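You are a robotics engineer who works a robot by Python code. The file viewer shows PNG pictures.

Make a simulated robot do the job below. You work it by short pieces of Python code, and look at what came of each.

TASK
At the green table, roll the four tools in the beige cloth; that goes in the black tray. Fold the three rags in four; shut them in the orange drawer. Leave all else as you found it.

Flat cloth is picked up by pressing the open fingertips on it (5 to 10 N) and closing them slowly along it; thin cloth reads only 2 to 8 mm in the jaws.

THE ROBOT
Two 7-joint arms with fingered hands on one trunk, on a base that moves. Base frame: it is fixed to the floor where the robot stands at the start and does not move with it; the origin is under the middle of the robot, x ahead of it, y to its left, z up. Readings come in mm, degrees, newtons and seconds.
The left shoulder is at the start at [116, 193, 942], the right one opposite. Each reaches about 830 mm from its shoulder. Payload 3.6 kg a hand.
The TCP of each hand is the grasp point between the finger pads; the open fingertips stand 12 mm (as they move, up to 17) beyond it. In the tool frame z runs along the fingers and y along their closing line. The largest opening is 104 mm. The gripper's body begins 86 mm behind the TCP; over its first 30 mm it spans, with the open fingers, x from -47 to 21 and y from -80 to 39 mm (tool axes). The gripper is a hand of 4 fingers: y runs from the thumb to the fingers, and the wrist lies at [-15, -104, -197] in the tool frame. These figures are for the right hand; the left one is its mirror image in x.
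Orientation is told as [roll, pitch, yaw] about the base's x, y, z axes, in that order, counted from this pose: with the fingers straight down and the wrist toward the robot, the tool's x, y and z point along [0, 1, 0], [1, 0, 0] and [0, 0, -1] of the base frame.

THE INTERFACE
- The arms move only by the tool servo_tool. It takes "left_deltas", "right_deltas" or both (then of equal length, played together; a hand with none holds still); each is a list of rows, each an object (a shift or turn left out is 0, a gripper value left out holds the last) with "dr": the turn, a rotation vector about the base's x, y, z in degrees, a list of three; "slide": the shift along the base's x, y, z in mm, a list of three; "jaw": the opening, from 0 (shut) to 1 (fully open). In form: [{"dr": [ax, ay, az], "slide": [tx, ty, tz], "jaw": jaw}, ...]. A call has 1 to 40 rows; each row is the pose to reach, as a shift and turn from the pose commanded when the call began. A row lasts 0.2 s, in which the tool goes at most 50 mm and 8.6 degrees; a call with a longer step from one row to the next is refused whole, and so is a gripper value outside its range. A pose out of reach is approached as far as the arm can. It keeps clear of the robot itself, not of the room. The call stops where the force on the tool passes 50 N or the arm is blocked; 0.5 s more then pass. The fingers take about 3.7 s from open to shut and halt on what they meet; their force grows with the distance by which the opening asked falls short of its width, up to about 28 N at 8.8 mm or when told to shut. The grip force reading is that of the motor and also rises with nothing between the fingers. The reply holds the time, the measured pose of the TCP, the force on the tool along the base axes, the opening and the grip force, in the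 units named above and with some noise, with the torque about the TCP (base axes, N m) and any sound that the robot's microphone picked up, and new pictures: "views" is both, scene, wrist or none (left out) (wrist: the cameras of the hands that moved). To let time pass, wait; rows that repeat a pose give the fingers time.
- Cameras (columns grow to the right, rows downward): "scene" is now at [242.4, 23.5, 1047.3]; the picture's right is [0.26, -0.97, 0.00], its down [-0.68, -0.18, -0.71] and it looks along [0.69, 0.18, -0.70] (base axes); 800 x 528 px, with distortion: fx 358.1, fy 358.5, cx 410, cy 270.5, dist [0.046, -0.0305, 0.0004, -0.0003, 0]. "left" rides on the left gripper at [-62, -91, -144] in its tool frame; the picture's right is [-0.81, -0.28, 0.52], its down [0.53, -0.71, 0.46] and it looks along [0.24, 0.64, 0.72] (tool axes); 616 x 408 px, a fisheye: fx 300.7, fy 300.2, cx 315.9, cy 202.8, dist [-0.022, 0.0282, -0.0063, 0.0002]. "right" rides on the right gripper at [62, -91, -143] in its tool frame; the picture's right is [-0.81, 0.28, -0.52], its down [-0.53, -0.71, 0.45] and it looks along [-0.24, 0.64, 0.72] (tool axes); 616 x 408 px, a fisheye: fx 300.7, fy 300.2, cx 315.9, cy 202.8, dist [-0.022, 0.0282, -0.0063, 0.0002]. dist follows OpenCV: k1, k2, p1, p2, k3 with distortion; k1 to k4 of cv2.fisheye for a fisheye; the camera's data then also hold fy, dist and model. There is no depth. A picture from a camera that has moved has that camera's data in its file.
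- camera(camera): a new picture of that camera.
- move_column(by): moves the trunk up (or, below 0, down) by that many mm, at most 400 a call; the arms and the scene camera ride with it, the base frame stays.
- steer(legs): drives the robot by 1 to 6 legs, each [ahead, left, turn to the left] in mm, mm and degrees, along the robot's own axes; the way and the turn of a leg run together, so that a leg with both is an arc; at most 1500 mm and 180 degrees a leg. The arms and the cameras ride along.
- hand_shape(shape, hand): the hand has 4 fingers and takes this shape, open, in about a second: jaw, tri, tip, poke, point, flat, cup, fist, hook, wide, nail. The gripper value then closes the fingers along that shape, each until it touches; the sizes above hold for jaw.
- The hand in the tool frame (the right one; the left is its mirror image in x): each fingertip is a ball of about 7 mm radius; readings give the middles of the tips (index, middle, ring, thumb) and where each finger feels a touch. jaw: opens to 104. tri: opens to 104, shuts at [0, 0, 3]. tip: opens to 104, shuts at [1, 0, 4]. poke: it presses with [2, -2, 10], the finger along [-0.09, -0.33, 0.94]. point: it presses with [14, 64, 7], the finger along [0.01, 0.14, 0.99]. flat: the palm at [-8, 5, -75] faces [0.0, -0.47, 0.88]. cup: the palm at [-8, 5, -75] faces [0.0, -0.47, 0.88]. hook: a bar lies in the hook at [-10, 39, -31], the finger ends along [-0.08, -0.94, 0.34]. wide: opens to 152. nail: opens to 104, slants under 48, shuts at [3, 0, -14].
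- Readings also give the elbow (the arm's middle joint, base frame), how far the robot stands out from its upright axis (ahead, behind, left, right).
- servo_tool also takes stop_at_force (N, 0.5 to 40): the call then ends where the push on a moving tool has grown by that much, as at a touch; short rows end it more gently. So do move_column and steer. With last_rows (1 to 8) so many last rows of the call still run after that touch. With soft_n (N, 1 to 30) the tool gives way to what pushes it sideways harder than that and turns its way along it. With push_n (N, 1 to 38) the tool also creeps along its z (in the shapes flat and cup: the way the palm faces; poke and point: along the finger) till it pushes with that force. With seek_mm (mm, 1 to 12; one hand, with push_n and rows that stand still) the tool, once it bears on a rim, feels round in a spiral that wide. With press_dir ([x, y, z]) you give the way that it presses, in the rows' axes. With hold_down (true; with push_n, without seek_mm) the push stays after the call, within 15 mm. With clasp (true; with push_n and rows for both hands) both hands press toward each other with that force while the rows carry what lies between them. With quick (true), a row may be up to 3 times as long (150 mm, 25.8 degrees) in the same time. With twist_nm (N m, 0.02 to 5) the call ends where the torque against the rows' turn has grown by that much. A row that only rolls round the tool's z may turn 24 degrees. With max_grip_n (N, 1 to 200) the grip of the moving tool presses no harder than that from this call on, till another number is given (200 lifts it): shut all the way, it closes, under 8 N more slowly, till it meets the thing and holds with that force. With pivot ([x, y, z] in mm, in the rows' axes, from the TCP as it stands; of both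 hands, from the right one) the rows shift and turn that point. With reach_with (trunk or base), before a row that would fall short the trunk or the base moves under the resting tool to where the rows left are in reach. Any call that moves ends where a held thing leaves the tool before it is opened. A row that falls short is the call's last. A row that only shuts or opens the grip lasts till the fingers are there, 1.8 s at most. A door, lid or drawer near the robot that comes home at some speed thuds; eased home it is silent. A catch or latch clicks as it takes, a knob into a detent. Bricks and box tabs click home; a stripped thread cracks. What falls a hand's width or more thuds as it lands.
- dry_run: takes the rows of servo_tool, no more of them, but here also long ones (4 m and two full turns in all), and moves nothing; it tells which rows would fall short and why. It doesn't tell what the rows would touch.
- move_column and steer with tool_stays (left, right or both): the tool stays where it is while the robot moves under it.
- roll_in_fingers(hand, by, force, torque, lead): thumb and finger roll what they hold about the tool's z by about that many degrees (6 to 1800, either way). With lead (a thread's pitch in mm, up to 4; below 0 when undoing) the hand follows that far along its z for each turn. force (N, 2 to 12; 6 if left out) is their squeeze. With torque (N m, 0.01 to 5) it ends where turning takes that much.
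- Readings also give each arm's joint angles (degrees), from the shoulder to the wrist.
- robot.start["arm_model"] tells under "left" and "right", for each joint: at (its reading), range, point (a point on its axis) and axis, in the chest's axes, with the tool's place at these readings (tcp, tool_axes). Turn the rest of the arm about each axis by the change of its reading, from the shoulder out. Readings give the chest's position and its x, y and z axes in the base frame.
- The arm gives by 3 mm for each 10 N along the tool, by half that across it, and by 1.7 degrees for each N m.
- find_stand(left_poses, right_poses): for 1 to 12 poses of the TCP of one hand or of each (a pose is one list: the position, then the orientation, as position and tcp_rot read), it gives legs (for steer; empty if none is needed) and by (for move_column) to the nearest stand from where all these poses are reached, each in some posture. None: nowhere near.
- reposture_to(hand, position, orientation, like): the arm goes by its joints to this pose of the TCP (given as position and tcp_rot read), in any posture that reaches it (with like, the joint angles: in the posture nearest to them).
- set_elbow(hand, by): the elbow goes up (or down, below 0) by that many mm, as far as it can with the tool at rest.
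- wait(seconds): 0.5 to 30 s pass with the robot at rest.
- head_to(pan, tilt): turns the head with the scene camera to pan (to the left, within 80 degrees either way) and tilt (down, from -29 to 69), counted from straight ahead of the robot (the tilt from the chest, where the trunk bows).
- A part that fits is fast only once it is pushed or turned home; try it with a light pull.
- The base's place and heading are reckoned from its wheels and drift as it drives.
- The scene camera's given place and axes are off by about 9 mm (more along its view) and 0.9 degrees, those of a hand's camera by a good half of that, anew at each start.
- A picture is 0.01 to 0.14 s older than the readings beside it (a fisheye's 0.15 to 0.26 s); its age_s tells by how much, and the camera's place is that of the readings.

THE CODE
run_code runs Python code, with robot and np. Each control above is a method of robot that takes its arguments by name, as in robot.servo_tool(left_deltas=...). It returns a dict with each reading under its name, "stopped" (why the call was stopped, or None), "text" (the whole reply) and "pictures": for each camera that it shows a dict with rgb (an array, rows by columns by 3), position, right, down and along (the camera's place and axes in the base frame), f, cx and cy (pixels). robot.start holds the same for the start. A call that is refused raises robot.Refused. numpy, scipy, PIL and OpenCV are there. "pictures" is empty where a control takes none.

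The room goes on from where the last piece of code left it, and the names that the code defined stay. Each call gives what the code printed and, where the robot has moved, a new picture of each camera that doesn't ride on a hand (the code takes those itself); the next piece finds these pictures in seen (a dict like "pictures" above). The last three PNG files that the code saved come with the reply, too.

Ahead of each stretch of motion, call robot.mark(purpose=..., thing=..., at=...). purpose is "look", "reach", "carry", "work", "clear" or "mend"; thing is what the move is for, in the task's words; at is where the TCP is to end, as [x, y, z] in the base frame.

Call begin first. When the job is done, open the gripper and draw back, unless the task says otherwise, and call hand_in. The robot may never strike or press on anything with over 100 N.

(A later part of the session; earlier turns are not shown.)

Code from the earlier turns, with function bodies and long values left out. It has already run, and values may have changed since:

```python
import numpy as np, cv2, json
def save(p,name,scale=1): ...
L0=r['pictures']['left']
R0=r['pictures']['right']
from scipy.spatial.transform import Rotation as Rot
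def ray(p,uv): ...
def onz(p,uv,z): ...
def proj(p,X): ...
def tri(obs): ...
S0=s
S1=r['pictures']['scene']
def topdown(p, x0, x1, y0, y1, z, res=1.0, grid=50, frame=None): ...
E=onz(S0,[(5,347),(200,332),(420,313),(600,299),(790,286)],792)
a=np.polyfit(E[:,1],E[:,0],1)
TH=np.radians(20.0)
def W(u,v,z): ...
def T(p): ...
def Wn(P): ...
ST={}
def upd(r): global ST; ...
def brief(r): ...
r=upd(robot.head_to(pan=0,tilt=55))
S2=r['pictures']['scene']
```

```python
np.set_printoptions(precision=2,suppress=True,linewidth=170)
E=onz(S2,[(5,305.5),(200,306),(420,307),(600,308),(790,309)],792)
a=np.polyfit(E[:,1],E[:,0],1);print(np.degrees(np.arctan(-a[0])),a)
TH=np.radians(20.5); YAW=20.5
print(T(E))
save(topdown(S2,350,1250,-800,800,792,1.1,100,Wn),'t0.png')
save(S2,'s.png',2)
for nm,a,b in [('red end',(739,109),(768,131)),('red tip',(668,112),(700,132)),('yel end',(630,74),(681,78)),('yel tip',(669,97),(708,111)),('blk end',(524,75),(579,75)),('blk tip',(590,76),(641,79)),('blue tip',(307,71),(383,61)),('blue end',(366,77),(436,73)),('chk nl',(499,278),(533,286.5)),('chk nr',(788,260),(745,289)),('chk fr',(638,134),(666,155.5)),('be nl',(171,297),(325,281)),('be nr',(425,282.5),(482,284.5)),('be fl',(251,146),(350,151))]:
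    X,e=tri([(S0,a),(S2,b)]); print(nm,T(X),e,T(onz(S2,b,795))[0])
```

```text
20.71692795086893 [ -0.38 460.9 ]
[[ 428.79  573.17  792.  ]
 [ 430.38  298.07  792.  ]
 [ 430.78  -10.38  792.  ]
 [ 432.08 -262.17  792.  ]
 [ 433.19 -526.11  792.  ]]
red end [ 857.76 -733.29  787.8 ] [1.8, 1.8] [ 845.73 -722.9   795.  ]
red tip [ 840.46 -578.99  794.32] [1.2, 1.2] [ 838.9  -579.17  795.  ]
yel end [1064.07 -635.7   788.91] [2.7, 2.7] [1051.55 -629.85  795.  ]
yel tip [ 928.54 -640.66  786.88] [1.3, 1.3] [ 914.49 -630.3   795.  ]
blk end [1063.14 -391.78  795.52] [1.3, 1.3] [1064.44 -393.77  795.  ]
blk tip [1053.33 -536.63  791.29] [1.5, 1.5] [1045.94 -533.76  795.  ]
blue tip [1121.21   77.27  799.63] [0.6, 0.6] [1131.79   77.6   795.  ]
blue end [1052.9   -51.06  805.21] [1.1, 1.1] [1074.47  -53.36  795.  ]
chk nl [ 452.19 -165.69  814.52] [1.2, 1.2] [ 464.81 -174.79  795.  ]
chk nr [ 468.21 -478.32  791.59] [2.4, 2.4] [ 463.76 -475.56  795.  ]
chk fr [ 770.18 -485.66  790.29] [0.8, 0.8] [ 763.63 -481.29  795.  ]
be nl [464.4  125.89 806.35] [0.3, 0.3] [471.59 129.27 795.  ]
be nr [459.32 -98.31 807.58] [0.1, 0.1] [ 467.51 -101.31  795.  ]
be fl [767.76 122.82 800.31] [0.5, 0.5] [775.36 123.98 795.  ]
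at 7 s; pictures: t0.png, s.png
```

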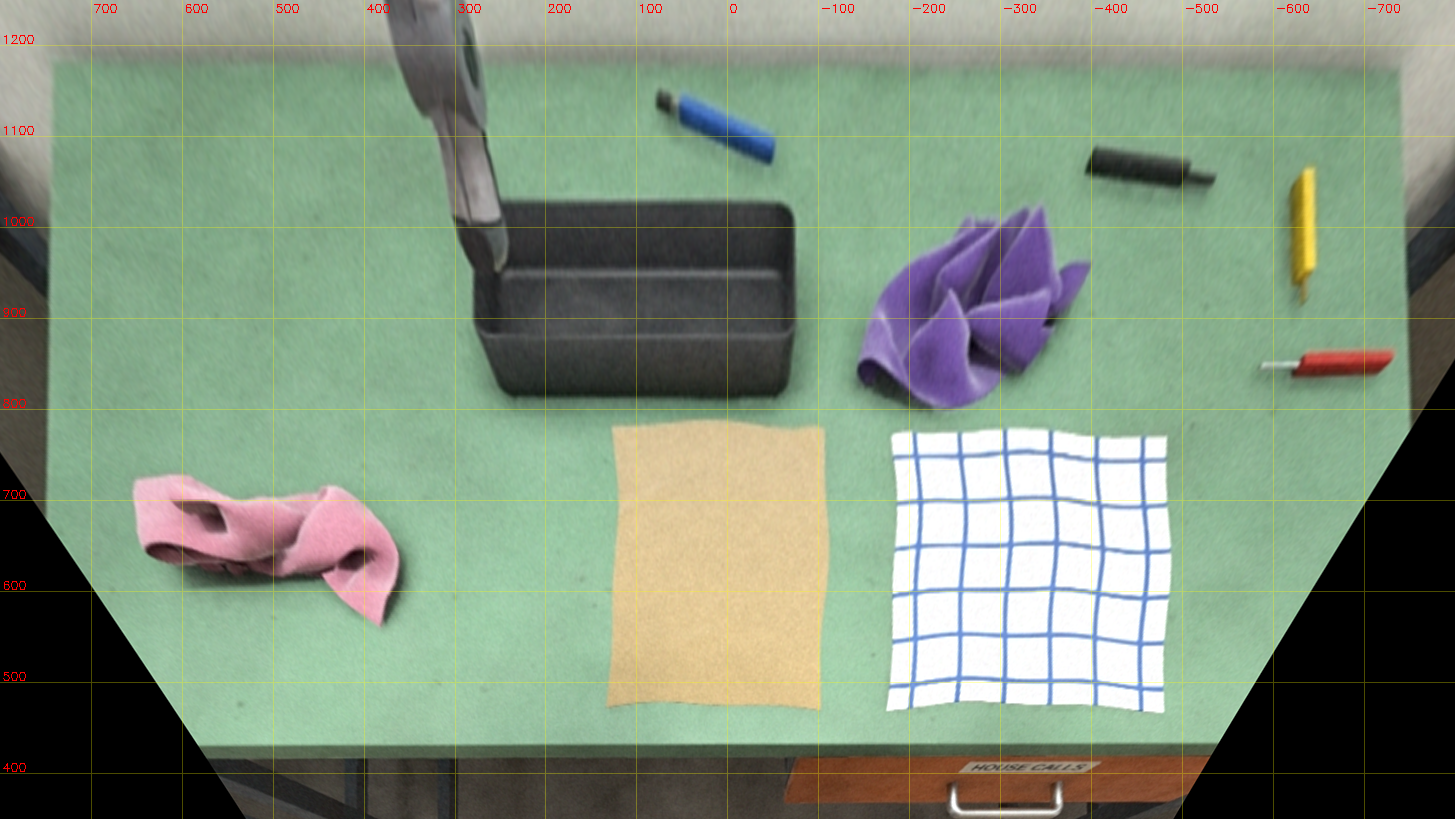

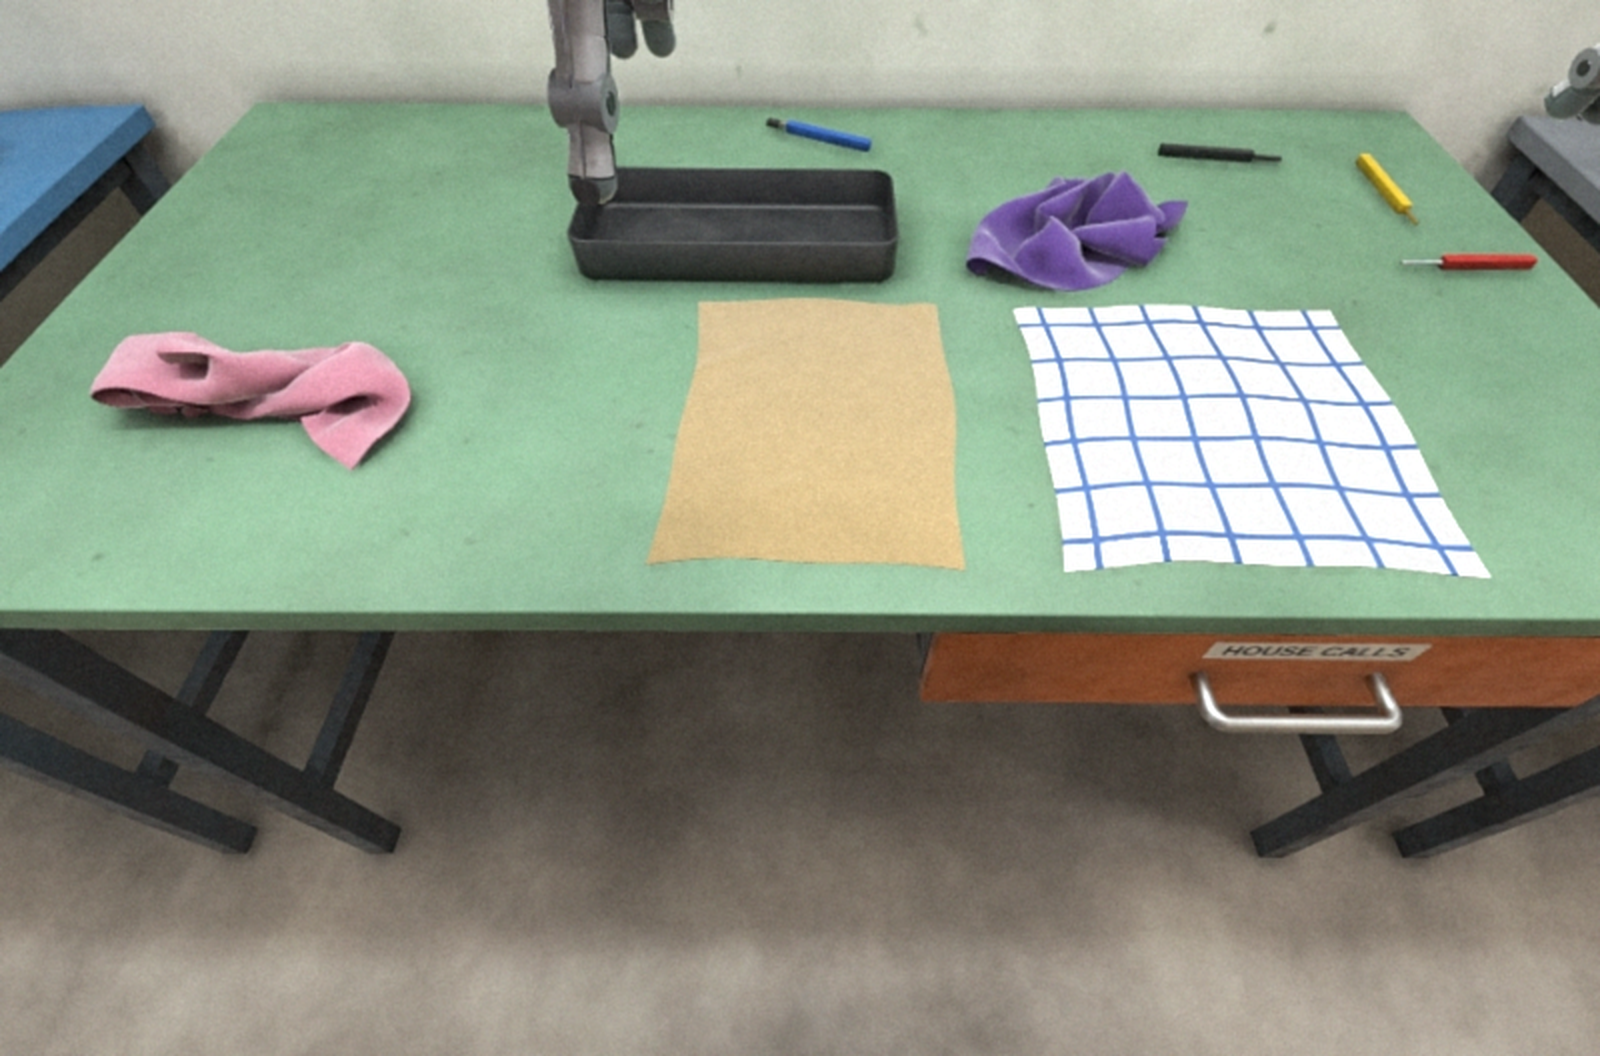

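```python
robot.mark(purpose='look',thing='room in front of the green table',at=list(ST['right_position']))
r=upd(robot.head_to(pan=0,tilt=69)); S3=r['pictures']['scene']; print({k:v for k,v in S3.items() if k!='rgb'})
AM=robot.start['arm_model']
R00=np.array([[0,1,0],[1,0,0],[0,0,-1.]]).T   # columns: tool x,y,z
def rpy2R(rpy): return Rot.from_euler('xyz',rpy,degrees=True).as_matrix()@R00
def R2rpy(R): return Rot.from_matrix(R@R00.T).as_euler('xyz',degrees=True)
def rodr(a,t):
    K=np.array([[0,-a[2],a[1]],[a[2],0,-a[0]],[-a[1],a[0],0]]);return np.eye(3)+np.sin(t)*K+(1-np.cos(t))*K@K
MM={}
for h in('left','right'):
    m=AM[h]; ax=np.array(m['axis']);ax/=np.linalg.norm(ax,axis=1,keepdims=True)
    U,_,V=np.linalg.svd(np.array(m['tool_axes']).T)
    MM[h]=dict(at=np.array(m['at']),rng=np.array(m['range']),pt=np.array(m['point']),ax=ax,tcp=np.array(m['tcp']),R=U@V)
def fk(h,q):
    m=MM[h];R=np.eye(3);t=np.zeros(3);pts=[];axs=[]
    for i in range(7):
        pts.append(R@m['pt'][i]+t);axs.append(R@m['ax'][i])
        Ri=rodr(m['ax'][i],np.radians(q[i]-m['at'][i]))
        t=t+R@(m['pt'][i]-Ri@m['pt'][i]);R=R@Ri
    return R@m['tcp']+t,R@m['R'],np.array(pts),np.array(axs)
def chest(st=None):
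    st=st or ST
    return np.array(st['chest position']),np.array(st['chest axes']).T
for h in('left','right'):
    c,Rc=chest();p,R,pts,_=fk(h,ST[h+'_joint angles']);print(c+Rc@p,ST[h+'_position'],R2rpy(Rc@R),ST[h+'_tcp_rot']);print(T(c+pts@Rc.T))
print('legs',T(onz(S2,[(630,427),(702,428),(197,426),(125,426)],0)))
```

```text
{'position': array([ 151.8,   58.2, 1219.5]), 'right': array([ 0.36, -0.93,  0.  ]), 'down': array([-0.87, -0.33, -0.36]), 'along': array([ 0.34,  0.13, -0.93]), 'f': 358.1, 'cx': 410.0, 'cy': 270.5, 'fy': 358.5, 'dist': array([ 0.05, -0.03,  0.  , -0.  ,  0.  ]), 'model': 'radial', 'age_s': 0.038}
[ 432.14  248.91 1111.23] [432.1, 248.8, 1111.5] [ 0.1  -0.13 20.9 ] [0.1, -0.2, 20.8]
[[  74.32  125.23 1140.45]
 [  73.75  193.23 1140.45]
 [ 153.34  242.53 1139.14]
 [ 351.85  337.28 1152.5 ]
 [ 382.    263.33 1206.97]
 [ 386.91   95.76 1308.26]
 [ 420.07   96.12 1264.41]]
[ 526.43 -122.14 1111.15] [526.4, -122.2, 1111.3] [ 0.28 -0.19 20.77] [0.2, -0.2, 20.8]
[[  76.37 -123.94 1140.45]
 [  76.93 -191.94 1140.45]
 [  74.11 -273.66 1185.97]
 [  95.19 -460.88 1300.24]
 [ 184.9  -427.53 1313.85]
 [ 345.25 -315.24 1307.98]
 [ 378.48 -314.84 1264.14]]
legs [[ 447.06 -698.17    0.  ]
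 [ 446.68 -925.98    0.  ]
 [ 437.81  684.07    0.  ]
 [ 436.64  912.86    0.  ]]
at 9 s; pictures: scene
```

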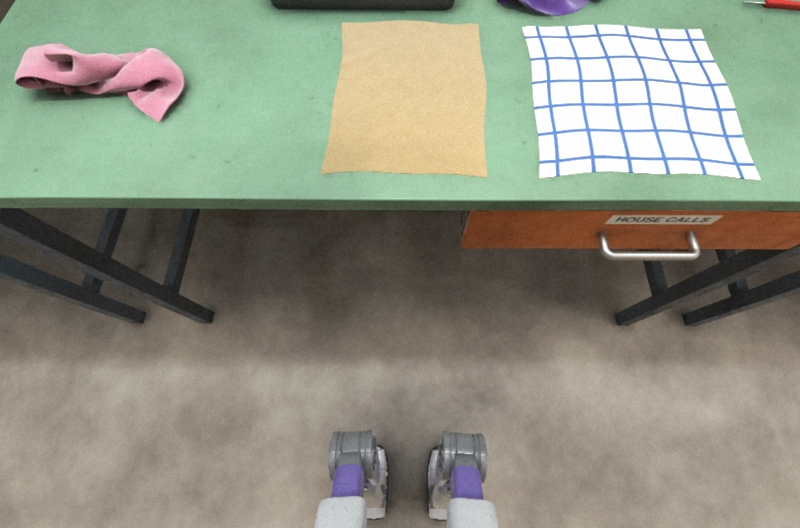

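```python
from scipy.spatial.transform import Slerp
from scipy.optimize import least_squares
def Rz(d): return Rot.from_euler('z',d,degrees=True).as_matrix()
def Ry(d): return Rot.from_euler('y',d,degrees=True).as_matrix()
def Rx(d): return Rot.from_euler('x',d,degrees=True).as_matrix()
RT=Rz(YAW)
def ori(yaw=0,tilt=0,roll=0):
    # table frame. tilt>0: fingers point ahead (toward tool +y side); roll about closing line
    return Rz(yaw)@Ry(-tilt)@Rx(roll)@R00
def cur(h):
    return T(ST[h+'_position']), RT.T@rpy2R(ST[h+'_tcp_rot'])
def baseT():
    b=ST['robot x, y, heading']; p=T([b[0],b[1],0]); return np.array([p[0],p[1],b[2]-YAW])
def ik(h,p,R,base,q0=None,ch=(58,1150.5,30.2),n=6,seed=0):
    Rb=Rz(base[2]); c=np.array([base[0],base[1],0])+Rb@np.array([ch[0],0,ch[1]]); Rc=Rb@Ry(ch[2])
    pc=Rc.T@(np.array(p,float)-c); Rr=Rc.T@R; m=MM[h]; lo,hi=m['rng'].T
    mid=(lo+hi)/2;half=(hi-lo)/2
    def f(q):
        a,B,pts,_=fk(h,q)
        ez=(c+Rc@pts[3])[2]
        return np.r_[a-pc,200*Rot.from_matrix(B@Rr.T).as_rotvec(),2*((q-mid)/half)**5,0.05*max(0,930-ez)]
    rs=np.random.RandomState(seed);best=None
    starts=[np.clip(q0 if q0 is not None else ST[h+'_joint angles'],lo+1,hi-1)]+[lo+(hi-lo)*(0.2+0.6*rs.rand(7)) for _ in range(n-1)]
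    for s_ in starts:
        o=least_squares(f,s_,bounds=(lo,hi),max_nfev=60)
        if best is None or o.cost<best.cost-0.05: best=o
    q=best.x; e=np.linalg.norm(best.fun[:6])
    return q,e,np.min(np.minimum(q-lo,hi-q)),c+Rc@fk(h,q)[2][3]
ZT=793
tools=dict(blue=((1100,0),26),blk=((1057,-447),8),yel=((995,-630),90),yel2=((995,-630),-90),red=((843,-672),0))
for base in [(350,-200,0),(330,-300,20),(350,-300,0)]:
    print(base)
    for nm,(p,y) in tools.items():
        h='left' if nm=='blue' else 'right'
        yaw=-y if nm in('blue','blk') else y
        yaw={'blue':-24,'blk':-8}.get(nm,y)
        q,e,mg,el=ik(h,(*p,ZT+11),ori(yaw),base,n=3); print(' ',nm,h,q.round(),round(e,1),round(mg),el.round())
    for h in('left','right'):
        q,e,mg,el=ik(h,(570,15,ZT+11),ori(0),base,n=3); print('  drop',h,q.round(),round(e,1),round(mg),el.round())
```

```text
(350, -200, 0)
  blue left [103.  11. -52.  12.  73. -48. -34.] 1.6 10 [ 728.   28. 1066.]
  blk right [ 85.  27. -44.  61.  32. -63.  30.] 0.0 50 [ 671. -518.  992.]
  yel right [104.  34. -62.  11. -79.  84.  62.] 59.1 9 [ 690. -548. 1077.]
  yel2 right [ 96.  28. -56.  37.  23. -89.  96.] 0.0 26 [ 693. -519. 1038.]
  red right [ 31.  76. -12.  94.  69. -43.  10.] 0.0 50 [ 455. -694. 1059.]
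  drop left [  70.   95. -122.  144.  -53.  -47.  123.] 77.0 0 [ 413.  306. 1131.]
  drop right [  21.  -23.  -79.  103.  -52. -105.   55.] 0.3 0 [ 386. -244.  867.]
(330, -300, 20)
  blue left [105.  -3. -81.  11. -80.  33. 139.] 77.7 9 [ 633.  -33. 1065.]
  blk right [ 85.  52. -60.  78.  39. -63.  57.] 0.0 52 [ 715. -612. 1031.]
  yel right [ 98.  51. -65.  11. -67.  90.  65.] 15.8 9 [ 738. -595. 1071.]
  yel2 right [ 85.   1.  57.  65. -75. -80.  59.] 0.0 24 [ 724. -392.  974.]
  red right [ 59. 108. -73. 112.  33. -19.  78.] 0.0 32 [ 546. -751. 1208.]
  drop left [  94.   86. -103.  144.   22.  -46.   63.] 11.8 0 [ 269.  212. 1112.]
  drop right [  50.  -23.  -73.   91.  -27. -115.   81.] 14.4 0 [ 513. -281.  884.]
(350, -300, 0)
  blue left [106.  20. -84.  11. -67.  45. 134.] 15.0 9 [ 719.  -26. 1068.]
  blk right [ 89.  20. -54.  61.  28. -66.  43.] 0.0 43 [ 692. -575.  997.]
  yel right [104.  27. -58.  11. -82.  86.  69.] 30.0 9 [ 708. -610. 1073.]
  yel2 right [ 84.  -3.  16.  47. -51. -92.  76.] 0.0 20 [ 694. -485.  980.]
  red right [ 39.  72. -22. 110.  50. -52.  33.] 0.0 34 [ 469. -786. 1039.]
  drop left [ 52. 114. -95. 144. -45. -31. 127.] 31.3 0 [ 385.  190. 1233.]
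  drop right [  46.  -23.  -90.   95.  -23. -105.   81.] 53.0 0 [ 498. -344.  875.]
at 9 s; pictures: none, as the robot has not moved
```

```python
from scipy.ndimage import gaussian_filter1d
JAW={'left':1.0,'right':1.0}
def mark(purpose,thing,p): robot.mark(purpose=purpose,thing=thing,at=[float(x) for x in W(*p)])
def dense(h,wps,v,w,rnd):
    p0,R0_=cur(h);P=[p0];Rs=[R0_];J=[JAW[h]]
    for wp in wps:
        P.append(np.array(wp[0],float) if wp[0] is not None else P[-1])
        Rs.append(wp[1] if len(wp)>1 and wp[1] is not None else Rs[-1])
        J.append(wp[2] if len(wp)>2 and wp[2] is not None else J[-1])
    c=[0]
    for i in range(1,len(P)):
        ang=np.degrees(Rot.from_matrix(Rs[i]@Rs[i-1].T).magnitude())
        vv=wps[i-1][3] if len(wps[i-1])>3 and wps[i-1][3] else v
        c.append(c[-1]+max(np.linalg.norm(P[i]-P[i-1])/vv,ang/w,abs(J[i]-J[i-1])/0.12,1e-3))
    return np.array(c),np.array(P),Rs,np.array(J)
def rows_for(h,d,N,rnd=0.5,ease=True):
    c,P,Rs,J=d; M=600; s=np.linspace(0,c[-1],M)
    X=np.stack([np.interp(s,c,P[:,k]) for k in range(3)],1)
    if rnd and len(P)>2:
        sg=rnd/c[-1]*M; pad=M-1
        Xe=np.r_[2*X[0]-X[pad:0:-1],X,2*X[-1]-X[-2:-pad-2:-1]]
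        X=gaussian_filter1d(Xe,sg,axis=0)[pad:pad+M]
    sl=Slerp(c,Rot.from_matrix(np.array(Rs)))
    wts=np.ones(N)
    if ease and N>=4: wts[0]=0.5;wts[-1]=0.5
    f=np.cumsum(wts)/wts.sum()
    out=[]
    for x in f:
        sx=min(x*c[-1],c[-1]); p=np.array([np.interp(sx,s,X[:,k]) for k in range(3)])
        R=sl([sx]).as_matrix()[0]
        out.append({'slide':[float(a) for a in RT@(p-P[0])],'dr':[float(a) for a in np.degrees(RT@Rot.from_matrix(R@Rs[0].T).as_rotvec())],'jaw':float(np.clip(np.interp(sx,c,J),0,1))})
    return out
def plan(left=None,right=None,v=42,w=7.5,rnd=0.5,ease=True,hold=0):
    D={h:dense(h,x,v,w,rnd) for h,x in(('left',left),('right',right)) if x}
    tot=max(d[0][-1] for d in D.values()); N=max(1,int(np.ceil(tot-1e-6)))
    if ease and N>=3: N+=1
    a={h+'_deltas':rows_for(h,d,N,rnd,ease) for h,d in D.items()}
    for k in a: a[k]+= [dict(a[k][-1]) for _ in range(hold)]
    return a
def dry(left=None,right=None,**k):
    a=plan(left,right,**k); r=robot.dry_run(**a); print('rows',len(list(a.values())[0]),r['text']); return r
LAST=None
def go(left=None,right=None,v=42,w=7.5,rnd=0.5,ease=True,hold=0,quiet=False,**kw):
    global LAST
    a=plan(left,right,v,w,rnd,ease,hold)
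    r=upd(robot.servo_tool(**a,**kw)); LAST=r
    for h in('left','right'):
        if h+'_deltas' in a:
            JAW[h]=a[h+'_deltas'][-1]['jaw']
    if not quiet: short(r,[h for h in('left','right') if h+'_deltas' in a])
    return r
KNOWN=None
def short(r,hs=('left','right')):
    for h in hs:
        p,R=cur(h)
        print(f"t{r['t']} {h} p{p.round(1)} rpy{R2rpy(R).round(1)} F{(RT.T@np.array(r[h+'_wrist_force'])).round(1)} w{r[h+'_width']} g{r[h+'_finger_force']} q{np.round(r[h+'_joint angles']).astype(int)}")
    std=('t:','left_','right_','trunk travel','robot x','stands out','chest ','head pan')
    for l in r['text'].split('\n'):
        if not l.startswith(std) or 'touch' in l: print('   |',l)
    if r['stopped']: print('   stopped:',r['stopped'])
def drive(*targets,**kw):
    b=baseT();legs=[]
    for t in targets:
        d=Rz(-b[2])[:2,:2]@(np.array(t[:2])-b[:2]); th=np.radians(t[2]-b[2])
        if abs(th)>1e-4:
            V=np.array([[np.sin(th),-(1-np.cos(th))],[1-np.cos(th),np.sin(th)]])/th; d=np.linalg.solve(V,d)
        legs.append([float(d[0]),float(d[1]),float(np.degrees(th))]); b=np.array(t,float)
    r=upd(robot.steer(legs=legs,**kw)); print('base',baseT()); short(r); return r
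def cam(c): return robot.camera(camera=c)['pictures'][c]
mark('reach','blue brush and black tool',(1100,0,900))
r=upd(robot.head_to(pan=0,tilt=42))
r=drive((345,-205,-6)); S4=r['pictures']['scene']
save(topdown(S4,600,1250,-800,300,793,0.8,50,Wn),'t0.png')
```

```text
base [ 339.95 -203.54   -5.7 ]
t12.7 left p[ 842.8 -176.7 1111.2] rpy[ 0.1 -0.1 -5.9] F[-0.2  0.4  0. ] w103.7 g0.1 q[ 119   31  -55  116   65 -114   69]
t12.7 right p[ 760.4 -550.5 1110.9] rpy[ 0.2 -0.2 -5.9] F[-0.1 -0.2 -0.1] w103.7 g0.1 q[ 35 119  13 123 100 -58  42]
at 13 s; pictures: scene, t0.png
```

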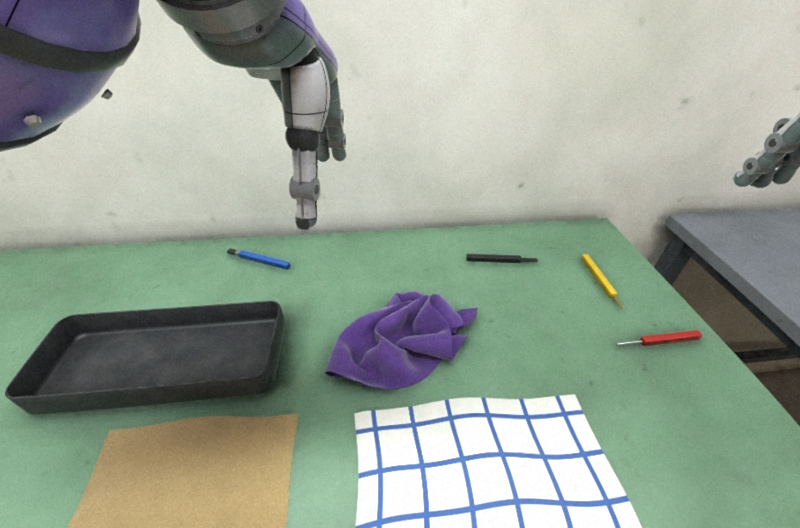

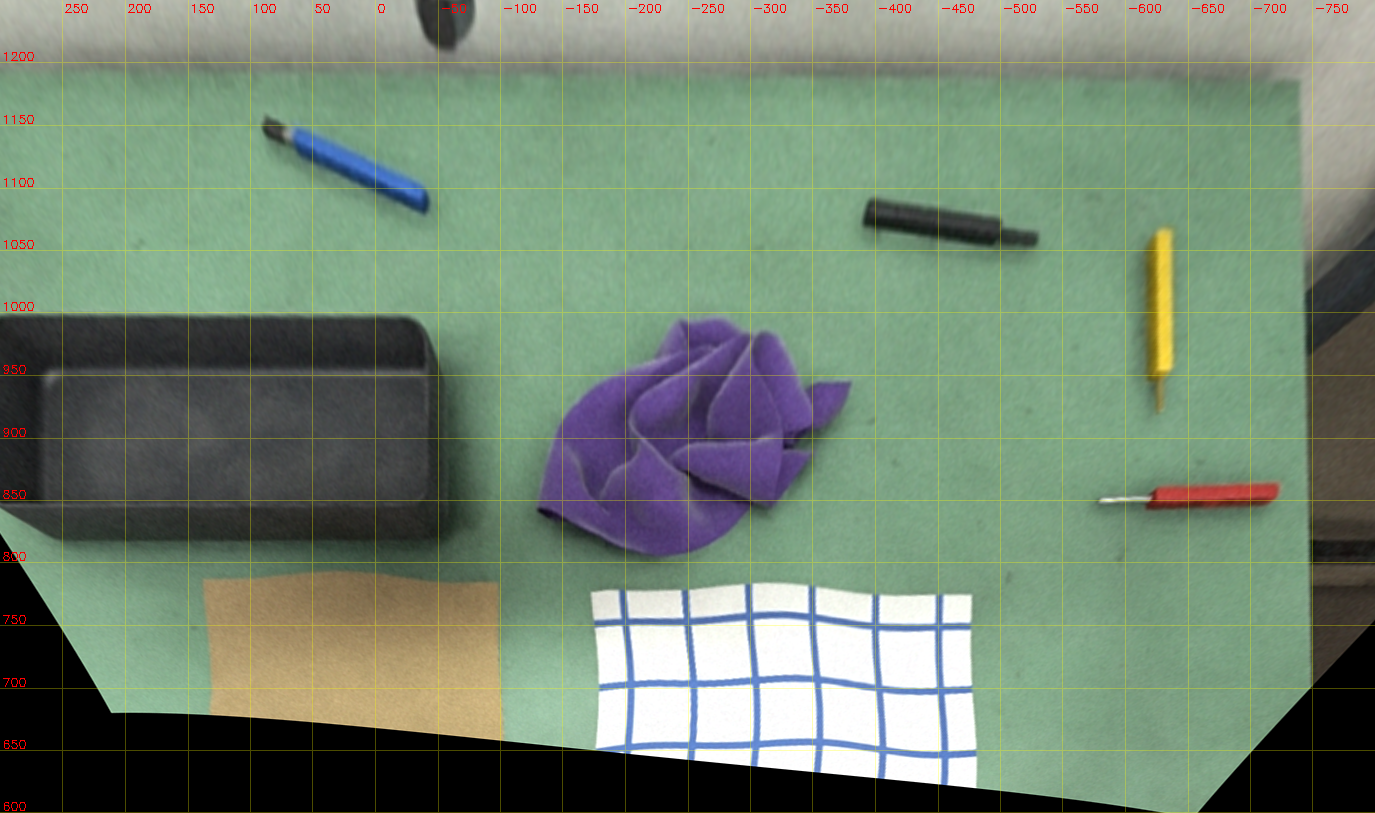

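```python
Lw=[((1050,-15,900),ori(-24),0.5),((1103,5,860),ori(-24),0.5),((1103,5,803),ori(-24),0.5)]
Rw=[((1020,-450,920),ori(-8),0.5),((1064,-441,860),ori(-8),0.5),((1064,-441,803),ori(-8),0.5)]
dry(Lw,Rw)
```

```text
rows 13 right hand would fall short: row 10, 11, 12, 13 (row 10: joint 1, 2 at its end (1 is at the shoulder); short by 20.0 mm and 0.0 degrees; another posture of the arm reaches the last pose; with reach_with the robot looks for a place from which the rows are in reach)
left fingertips at the last pose, as now bent (base frame): [[1088.0, 382.0, 800.0], [1090.0, 399.0, 799.0], [1092.0, 415.0, 803.0], [972.0, 395.0, 801.0]]
right fingertips at the last pose, as now bent (base frame): [[1206.0, -22.0, 800.0], [1210.0, -38.0, 799.0], [1214.0, -55.0, 803.0], [1093.0, -53.0, 801.0]]
at 13 s; pictures: scene
```

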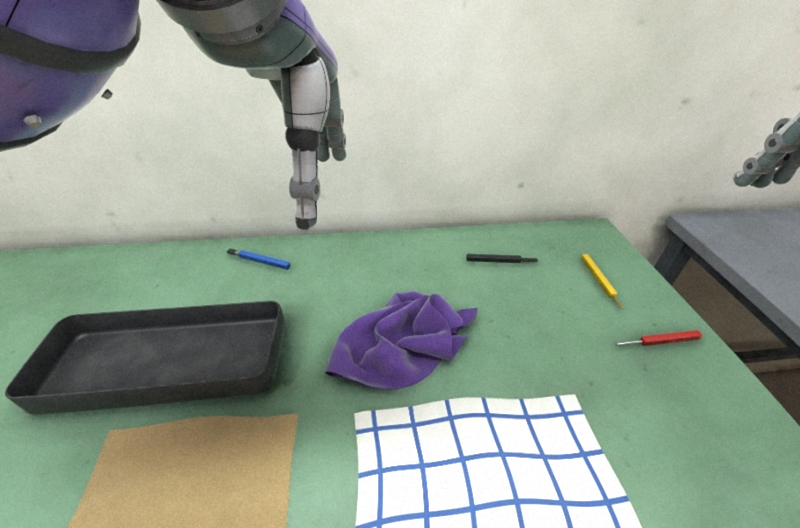

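```python
def chT():
    c,Rc=chest(); return T(c),RT.T@Rc
def chp():
    c,Rc=chT(); b=baseT(); return (float((Rz(-b[2])@(c-[b[0],b[1],0]))[0]),float(c[2]),float(np.degrees(np.arcsin(-Rc[2,0]))))
def jpath(h,q1,n=9):
    c,Rc=chT();q0=np.array(ST[h+'_joint angles'])
    for f in np.linspace(0,1,n):
        p,R,pts,_=fk(h,q0+(q1-q0)*f); print((c+Rc@p).round(),R2rpy(Rc@R).round(),'elb',(c+Rc@pts[3]).round())
def repos(h,p,R,like=None):
    k=dict(like=[float(x) for x in like]) if like is not None else {}
    r=upd(robot.reposture_to(hand=h,position=[float(x) for x in W(*p)],orientation=[float(x) for x in R2rpy(RT@R)],**k)); short(r,[h]); return r
print(chp())
q,e,mg,el=ik('right',(1050,-441,890),ori(-8),baseT(),q0=[85,27,-44,61,32,-63,30],ch=chp(),n=1);print(q,e,mg,el); qR=q
jpath('right',q)
```

```text
(63.20013839366453, 1150.4, 30.192048642222982)
[100.18  23.76 -59.11  60.68  42.72 -68.09  34.2 ] 0.008809688961254846 46.76417660155179 [ 672.17 -533.62 1053.18]
[ 760. -550. 1111.] [ 0. -0. -6.] elb [ 390. -673. 1300.]
[ 783. -622. 1107.] [  8.  -5. -15.] elb [ 379. -701. 1239.]
[ 804. -675. 1074.] [ 15.  -6. -22.] elb [ 387. -715. 1175.]
[ 833. -698. 1021.] [ 19.  -4. -26.] elb [ 415. -716. 1117.]
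[ 873. -687.  963.] [ 22.  -1. -27.] elb [ 459. -703. 1069.]
[ 921. -646.  914.] [ 21.   2. -25.] elb [ 513. -678. 1037.]
[ 969. -584.  883.] [ 17.   3. -20.] elb [ 572. -640. 1025.]
[1012. -512.  874.] [ 10.   3. -14.] elb [ 627. -591. 1031.]
[1050. -442.  890.] [ 0. -0. -8.] elb [ 672. -534. 1053.]
at 13 s; pictures: none, as the robot has not moved
```

```python
mark('reach','black tool',(1050,-441,890))
repos('right',(1050,-441,890),ori(-8),qR)
mark('reach','blue brush',(1100,5,850))
Lw=[((1050,-15,920),ori(-24),0.5),((1100,5,850),ori(-24),0.45)]
Rw=[((1062,-441,850),ori(-8),0.45)]
r=go(Lw,Rw,hold=2)
print(r['left_fingertips'],r['right_fingertips'])
L1=cam('left');R1=cam('right');S5=cam('scene')
save(L1,'l.png',2);save(R1,'r.png',2)
```

```text
t16.2 right p[1050.6 -441.4  889.9] rpy[-0.1  0.2 -8. ] F[-0.2 -0.2 -0.1] w103.7 g0.1 q[ 99  22 -55  60  40 -69  32]
t19.0 left p[1100.2    5.1  850.2] rpy[  0.   -0.1 -24.1] F[0.  0.1 0. ] w46.1 g0.1 q[101  30 -60  39  75 -54 -18]
t19.0 right p[1061.9 -441.1  850. ] rpy[ 0.1 -0.3 -8.1] F[ 0.3  0.1 -0.2] w46.1 g0.1 q[ 97  19 -56  52  39 -62  31]
   | left joints allow a turn about the tool's z of: [10.0, -80.0]
   | right joints allow a turn about the tool's z of: [50.0, -40.0]
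[[-6.3, 30.1, 3.9], [10.7, 30.7, 3.9], [27.6, 31.1, -0.3], [-0.2, -31.1, 3.2]] [[5.2, 30.5, 4.0], [-10.3, 30.2, 4.6], [-27.7, 31.0, 0.2], [0.1, -31.1, 2.8]]
at 19 s; pictures: scene, l.png, r.png
```

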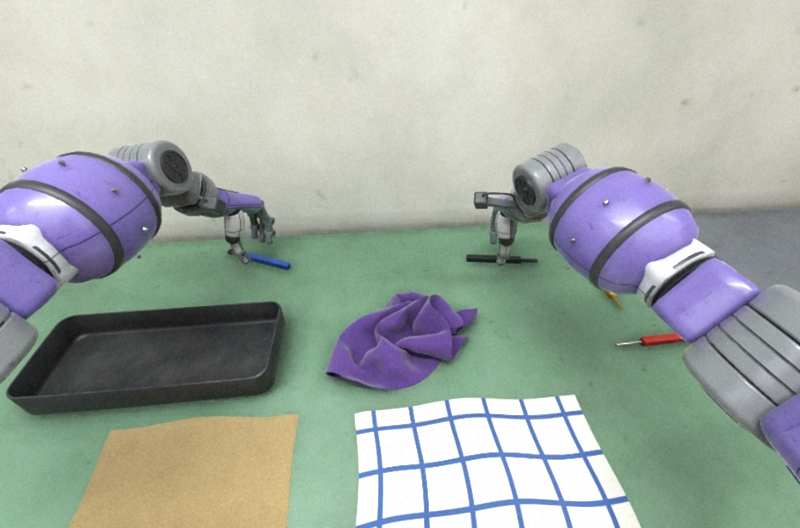

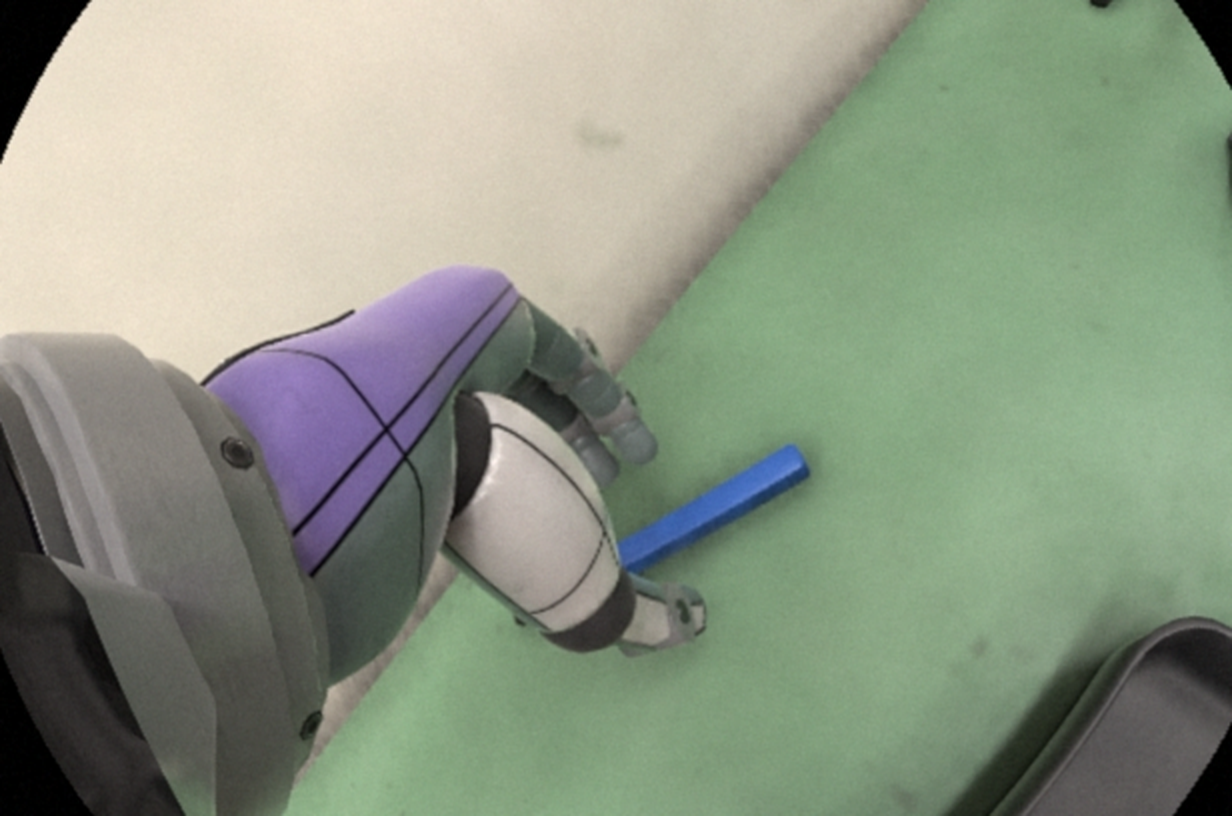

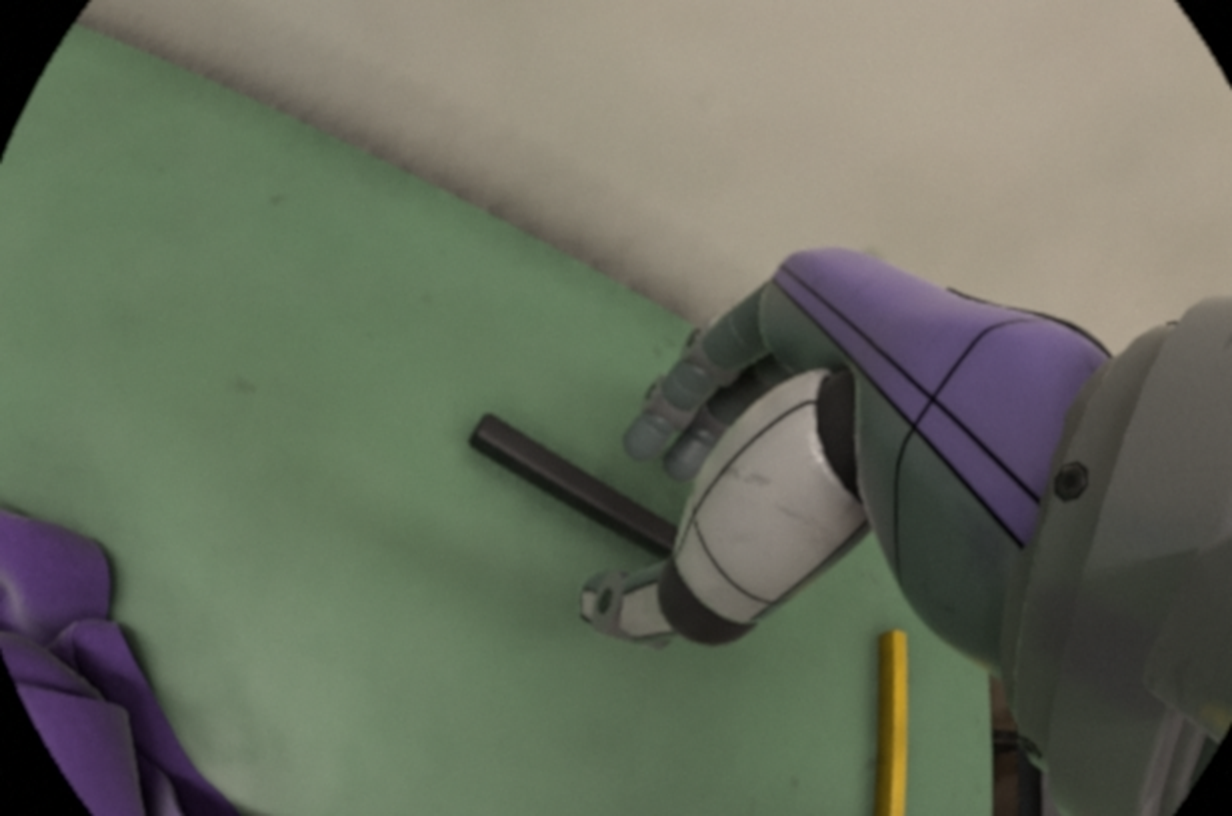

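```python
def tips(h,st=None):
    st=st or ST
    return np.array(st[h+'_position'])+np.array(st[h+'_fingertips'])@rpy2R(st[h+'_tcp_rot']).T
def crop(p,c,half,sc,pts=None):
    x0=int(max(0,c[0]-half[0]));y0=int(max(0,c[1]-half[1]))
    im=cv2.resize(p['rgb'][y0:int(c[1]+half[1]),x0:int(c[0]+half[0])],None,fx=sc,fy=sc,interpolation=cv2.INTER_CUBIC).copy()
    if pts is not None:
        for uv in proj(p,pts): cv2.circle(im,(int((uv[0]-x0+.5)*sc),int((uv[1]-y0+.5)*sc)),4,(255,0,0),-1)
    return im,(x0,y0)
ST5=dict(ST)
a,o1=crop(L1,(340,270),(80,70),5,tips('left'));b,o2=crop(R1,(300,260),(80,70),5,tips('right'));print(o1,o2)
save(np.hstack([a,b]),'c.png')
a,o1=crop(S5,(255,240),(50,40),8,tips('left'));b,o2=crop(S5,(500,240),(50,40),8,tips('right'));print(o1,o2)
save(np.hstack([a,b]),'c2.png')
print('blue',T(onz(L1,[(802/2,460/2),(622/2,556/2)],800)),'blk',T(onz(R1,[(480/2,429/2),(672/2,540/2)],800)))
for o in ([(L1,(802/2,460/2)),(S5,(290,265.5))],[(R1,(480/2,429/2)),(S5,(467,258))],[(R1,(895/2,632/2)),(S4,(585,255))]):
    X,e=tri(o);print(T(X),e)
```

```text
(260, 200) (220, 190)
(205, 200) (450, 200)
blue [[1092.67  -46.45  800.  ]
 [1128.41   24.89  800.  ]] blk [[1097.91 -395.07  800.  ]
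 [1086.95 -484.71  800.  ]]
[1093.07  -44.83  794.05] [3.4, 3.4]
[1124.28 -404.43  755.07] [3.0, 3.0]
[1084.51 -648.27  783.24] [8.3, 8.3]
at 19 s; pictures: c.png, c2.png
```

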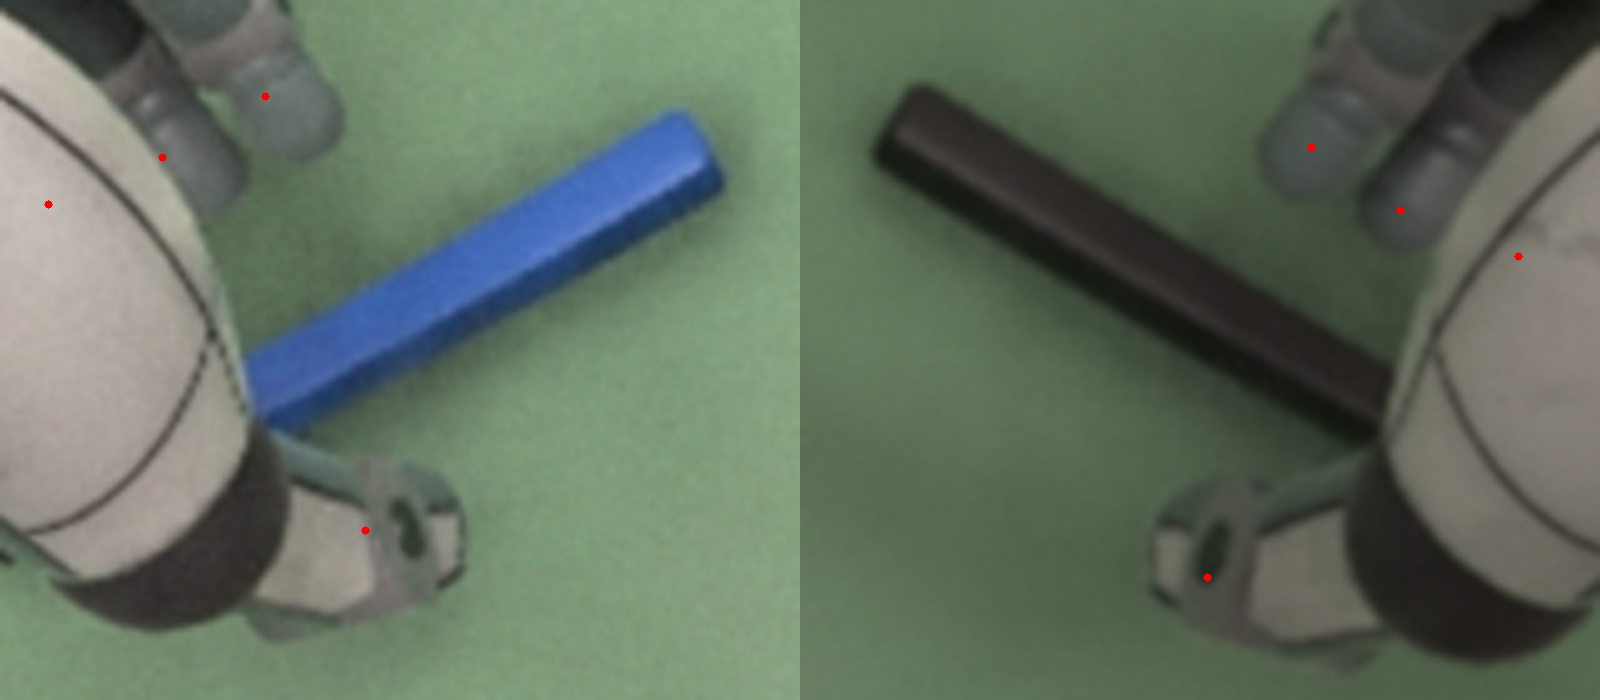

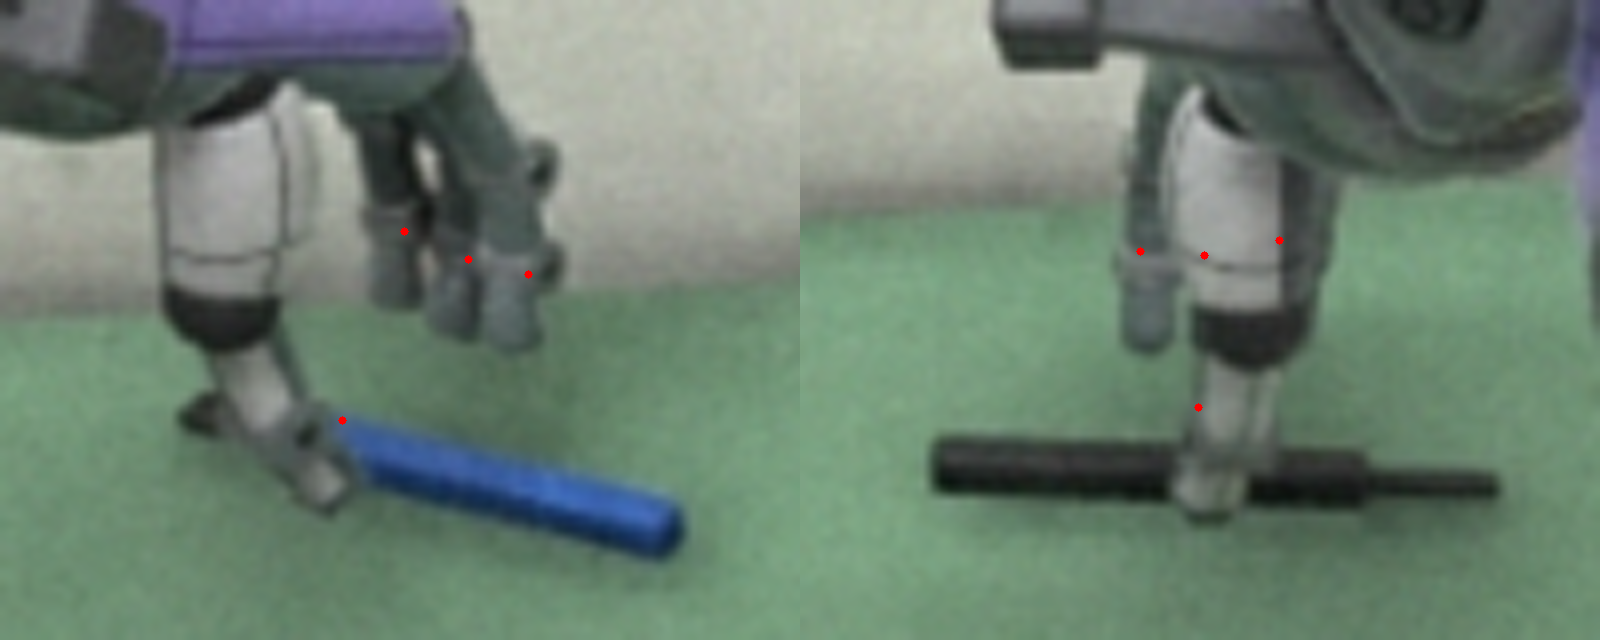

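```python
from scipy.ndimage import gaussian_filter, maximum_filter
def gridpts(p):
    x0,x1,y0,y1=430,830,-520,-130
    im=topdown(p,x0,x1,y0,y1,793,1.0,0,Wn).astype(float)
    b=np.clip((im[...,2]-im[...,0])/(im.sum(2)+30)*3,0,None)*(im[...,2]>im[...,1]+5)
    a=gaussian_filter(b,(2,9));c=gaussian_filter(b,(9,2));s_=a*c
    pk=(s_==maximum_filter(s_,31))&(s_>0.15*s_.max())
    out={}
    for r_,c_ in zip(*np.nonzero(pk)):
        w_=s_[max(r_-4,0):r_+5,max(c_-4,0):c_+5]
        if w_.shape!=(9,9): continue
        w_=np.clip(w_-0.6*w_.max(),0,None);dr=(w_.sum(1)@np.arange(-4,5))/w_.sum();dc=(w_.sum(0)@np.arange(-4,5))/w_.sum()
        u=x1-(r_+dr);v=y1-(c_+dc)
        out[(u,v)]=proj(p,W(u,v,793))[0]
    return out
G={}
for nm,p,off in [('S0',S0,(0,0)),('L0',L0,(0,0)),('R0',R0,(0,0)),('S2',S2,(0,0)),('S3',S3,(0,0)),('S4',S4,(0,0))]:
    g=gridpts(p);G[nm]={}
    for (u,v),uv in g.items():
        i=(u-503)/50.5;j=(-203-v)/50
        if abs(i-round(i))<0.42 and abs(j-round(j))<0.42 and 0<=round(i)<6 and 0<=round(j)<6: G[nm][(round(i),round(j))]=(uv,(round(u),round(v)))
    print(nm,len(G[nm]),[G[nm].get(k,(0,None))[1] for k in[(0,0),(0,5),(5,0),(5,5),(3,3)]])
a,o1=crop(S0,(430,190),(50,60),6,tips('left',robot.start));print(o1)
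st2={k:v for k,v in ST.items()}
save(a,'c.png')
a,o1=crop(L0,(320,280),(70,100),4,tips('left',robot.start));b,o2=crop(R0,(320,280),(70,100),4,tips('right',robot.start));print(o1,o2)
save(np.hstack([a,b]),'c2.png')
```

```text
S0 36 [(501, -202), (495, -450), (750, -206), (742, -451), (653, -358)]
L0 36 [(513, -203), (512, -450), (766, -206), (764, -454), (671, -359)]
R0 11 [(521, -201), (520, -456), None, (775, -460), None]
S2 36 [(497, -203), (493, -453), (747, -207), (742, -455), (652, -361)]
S3 36 [(500, -207), (496, -459), (752, -211), (747, -461), (656, -366)]
S4 18 [None, None, (753, -200), (749, -451), (656, -355)]
(380, 130)
(250, 180) (250, 180)
at 19 s; pictures: c.png, c2.png
```

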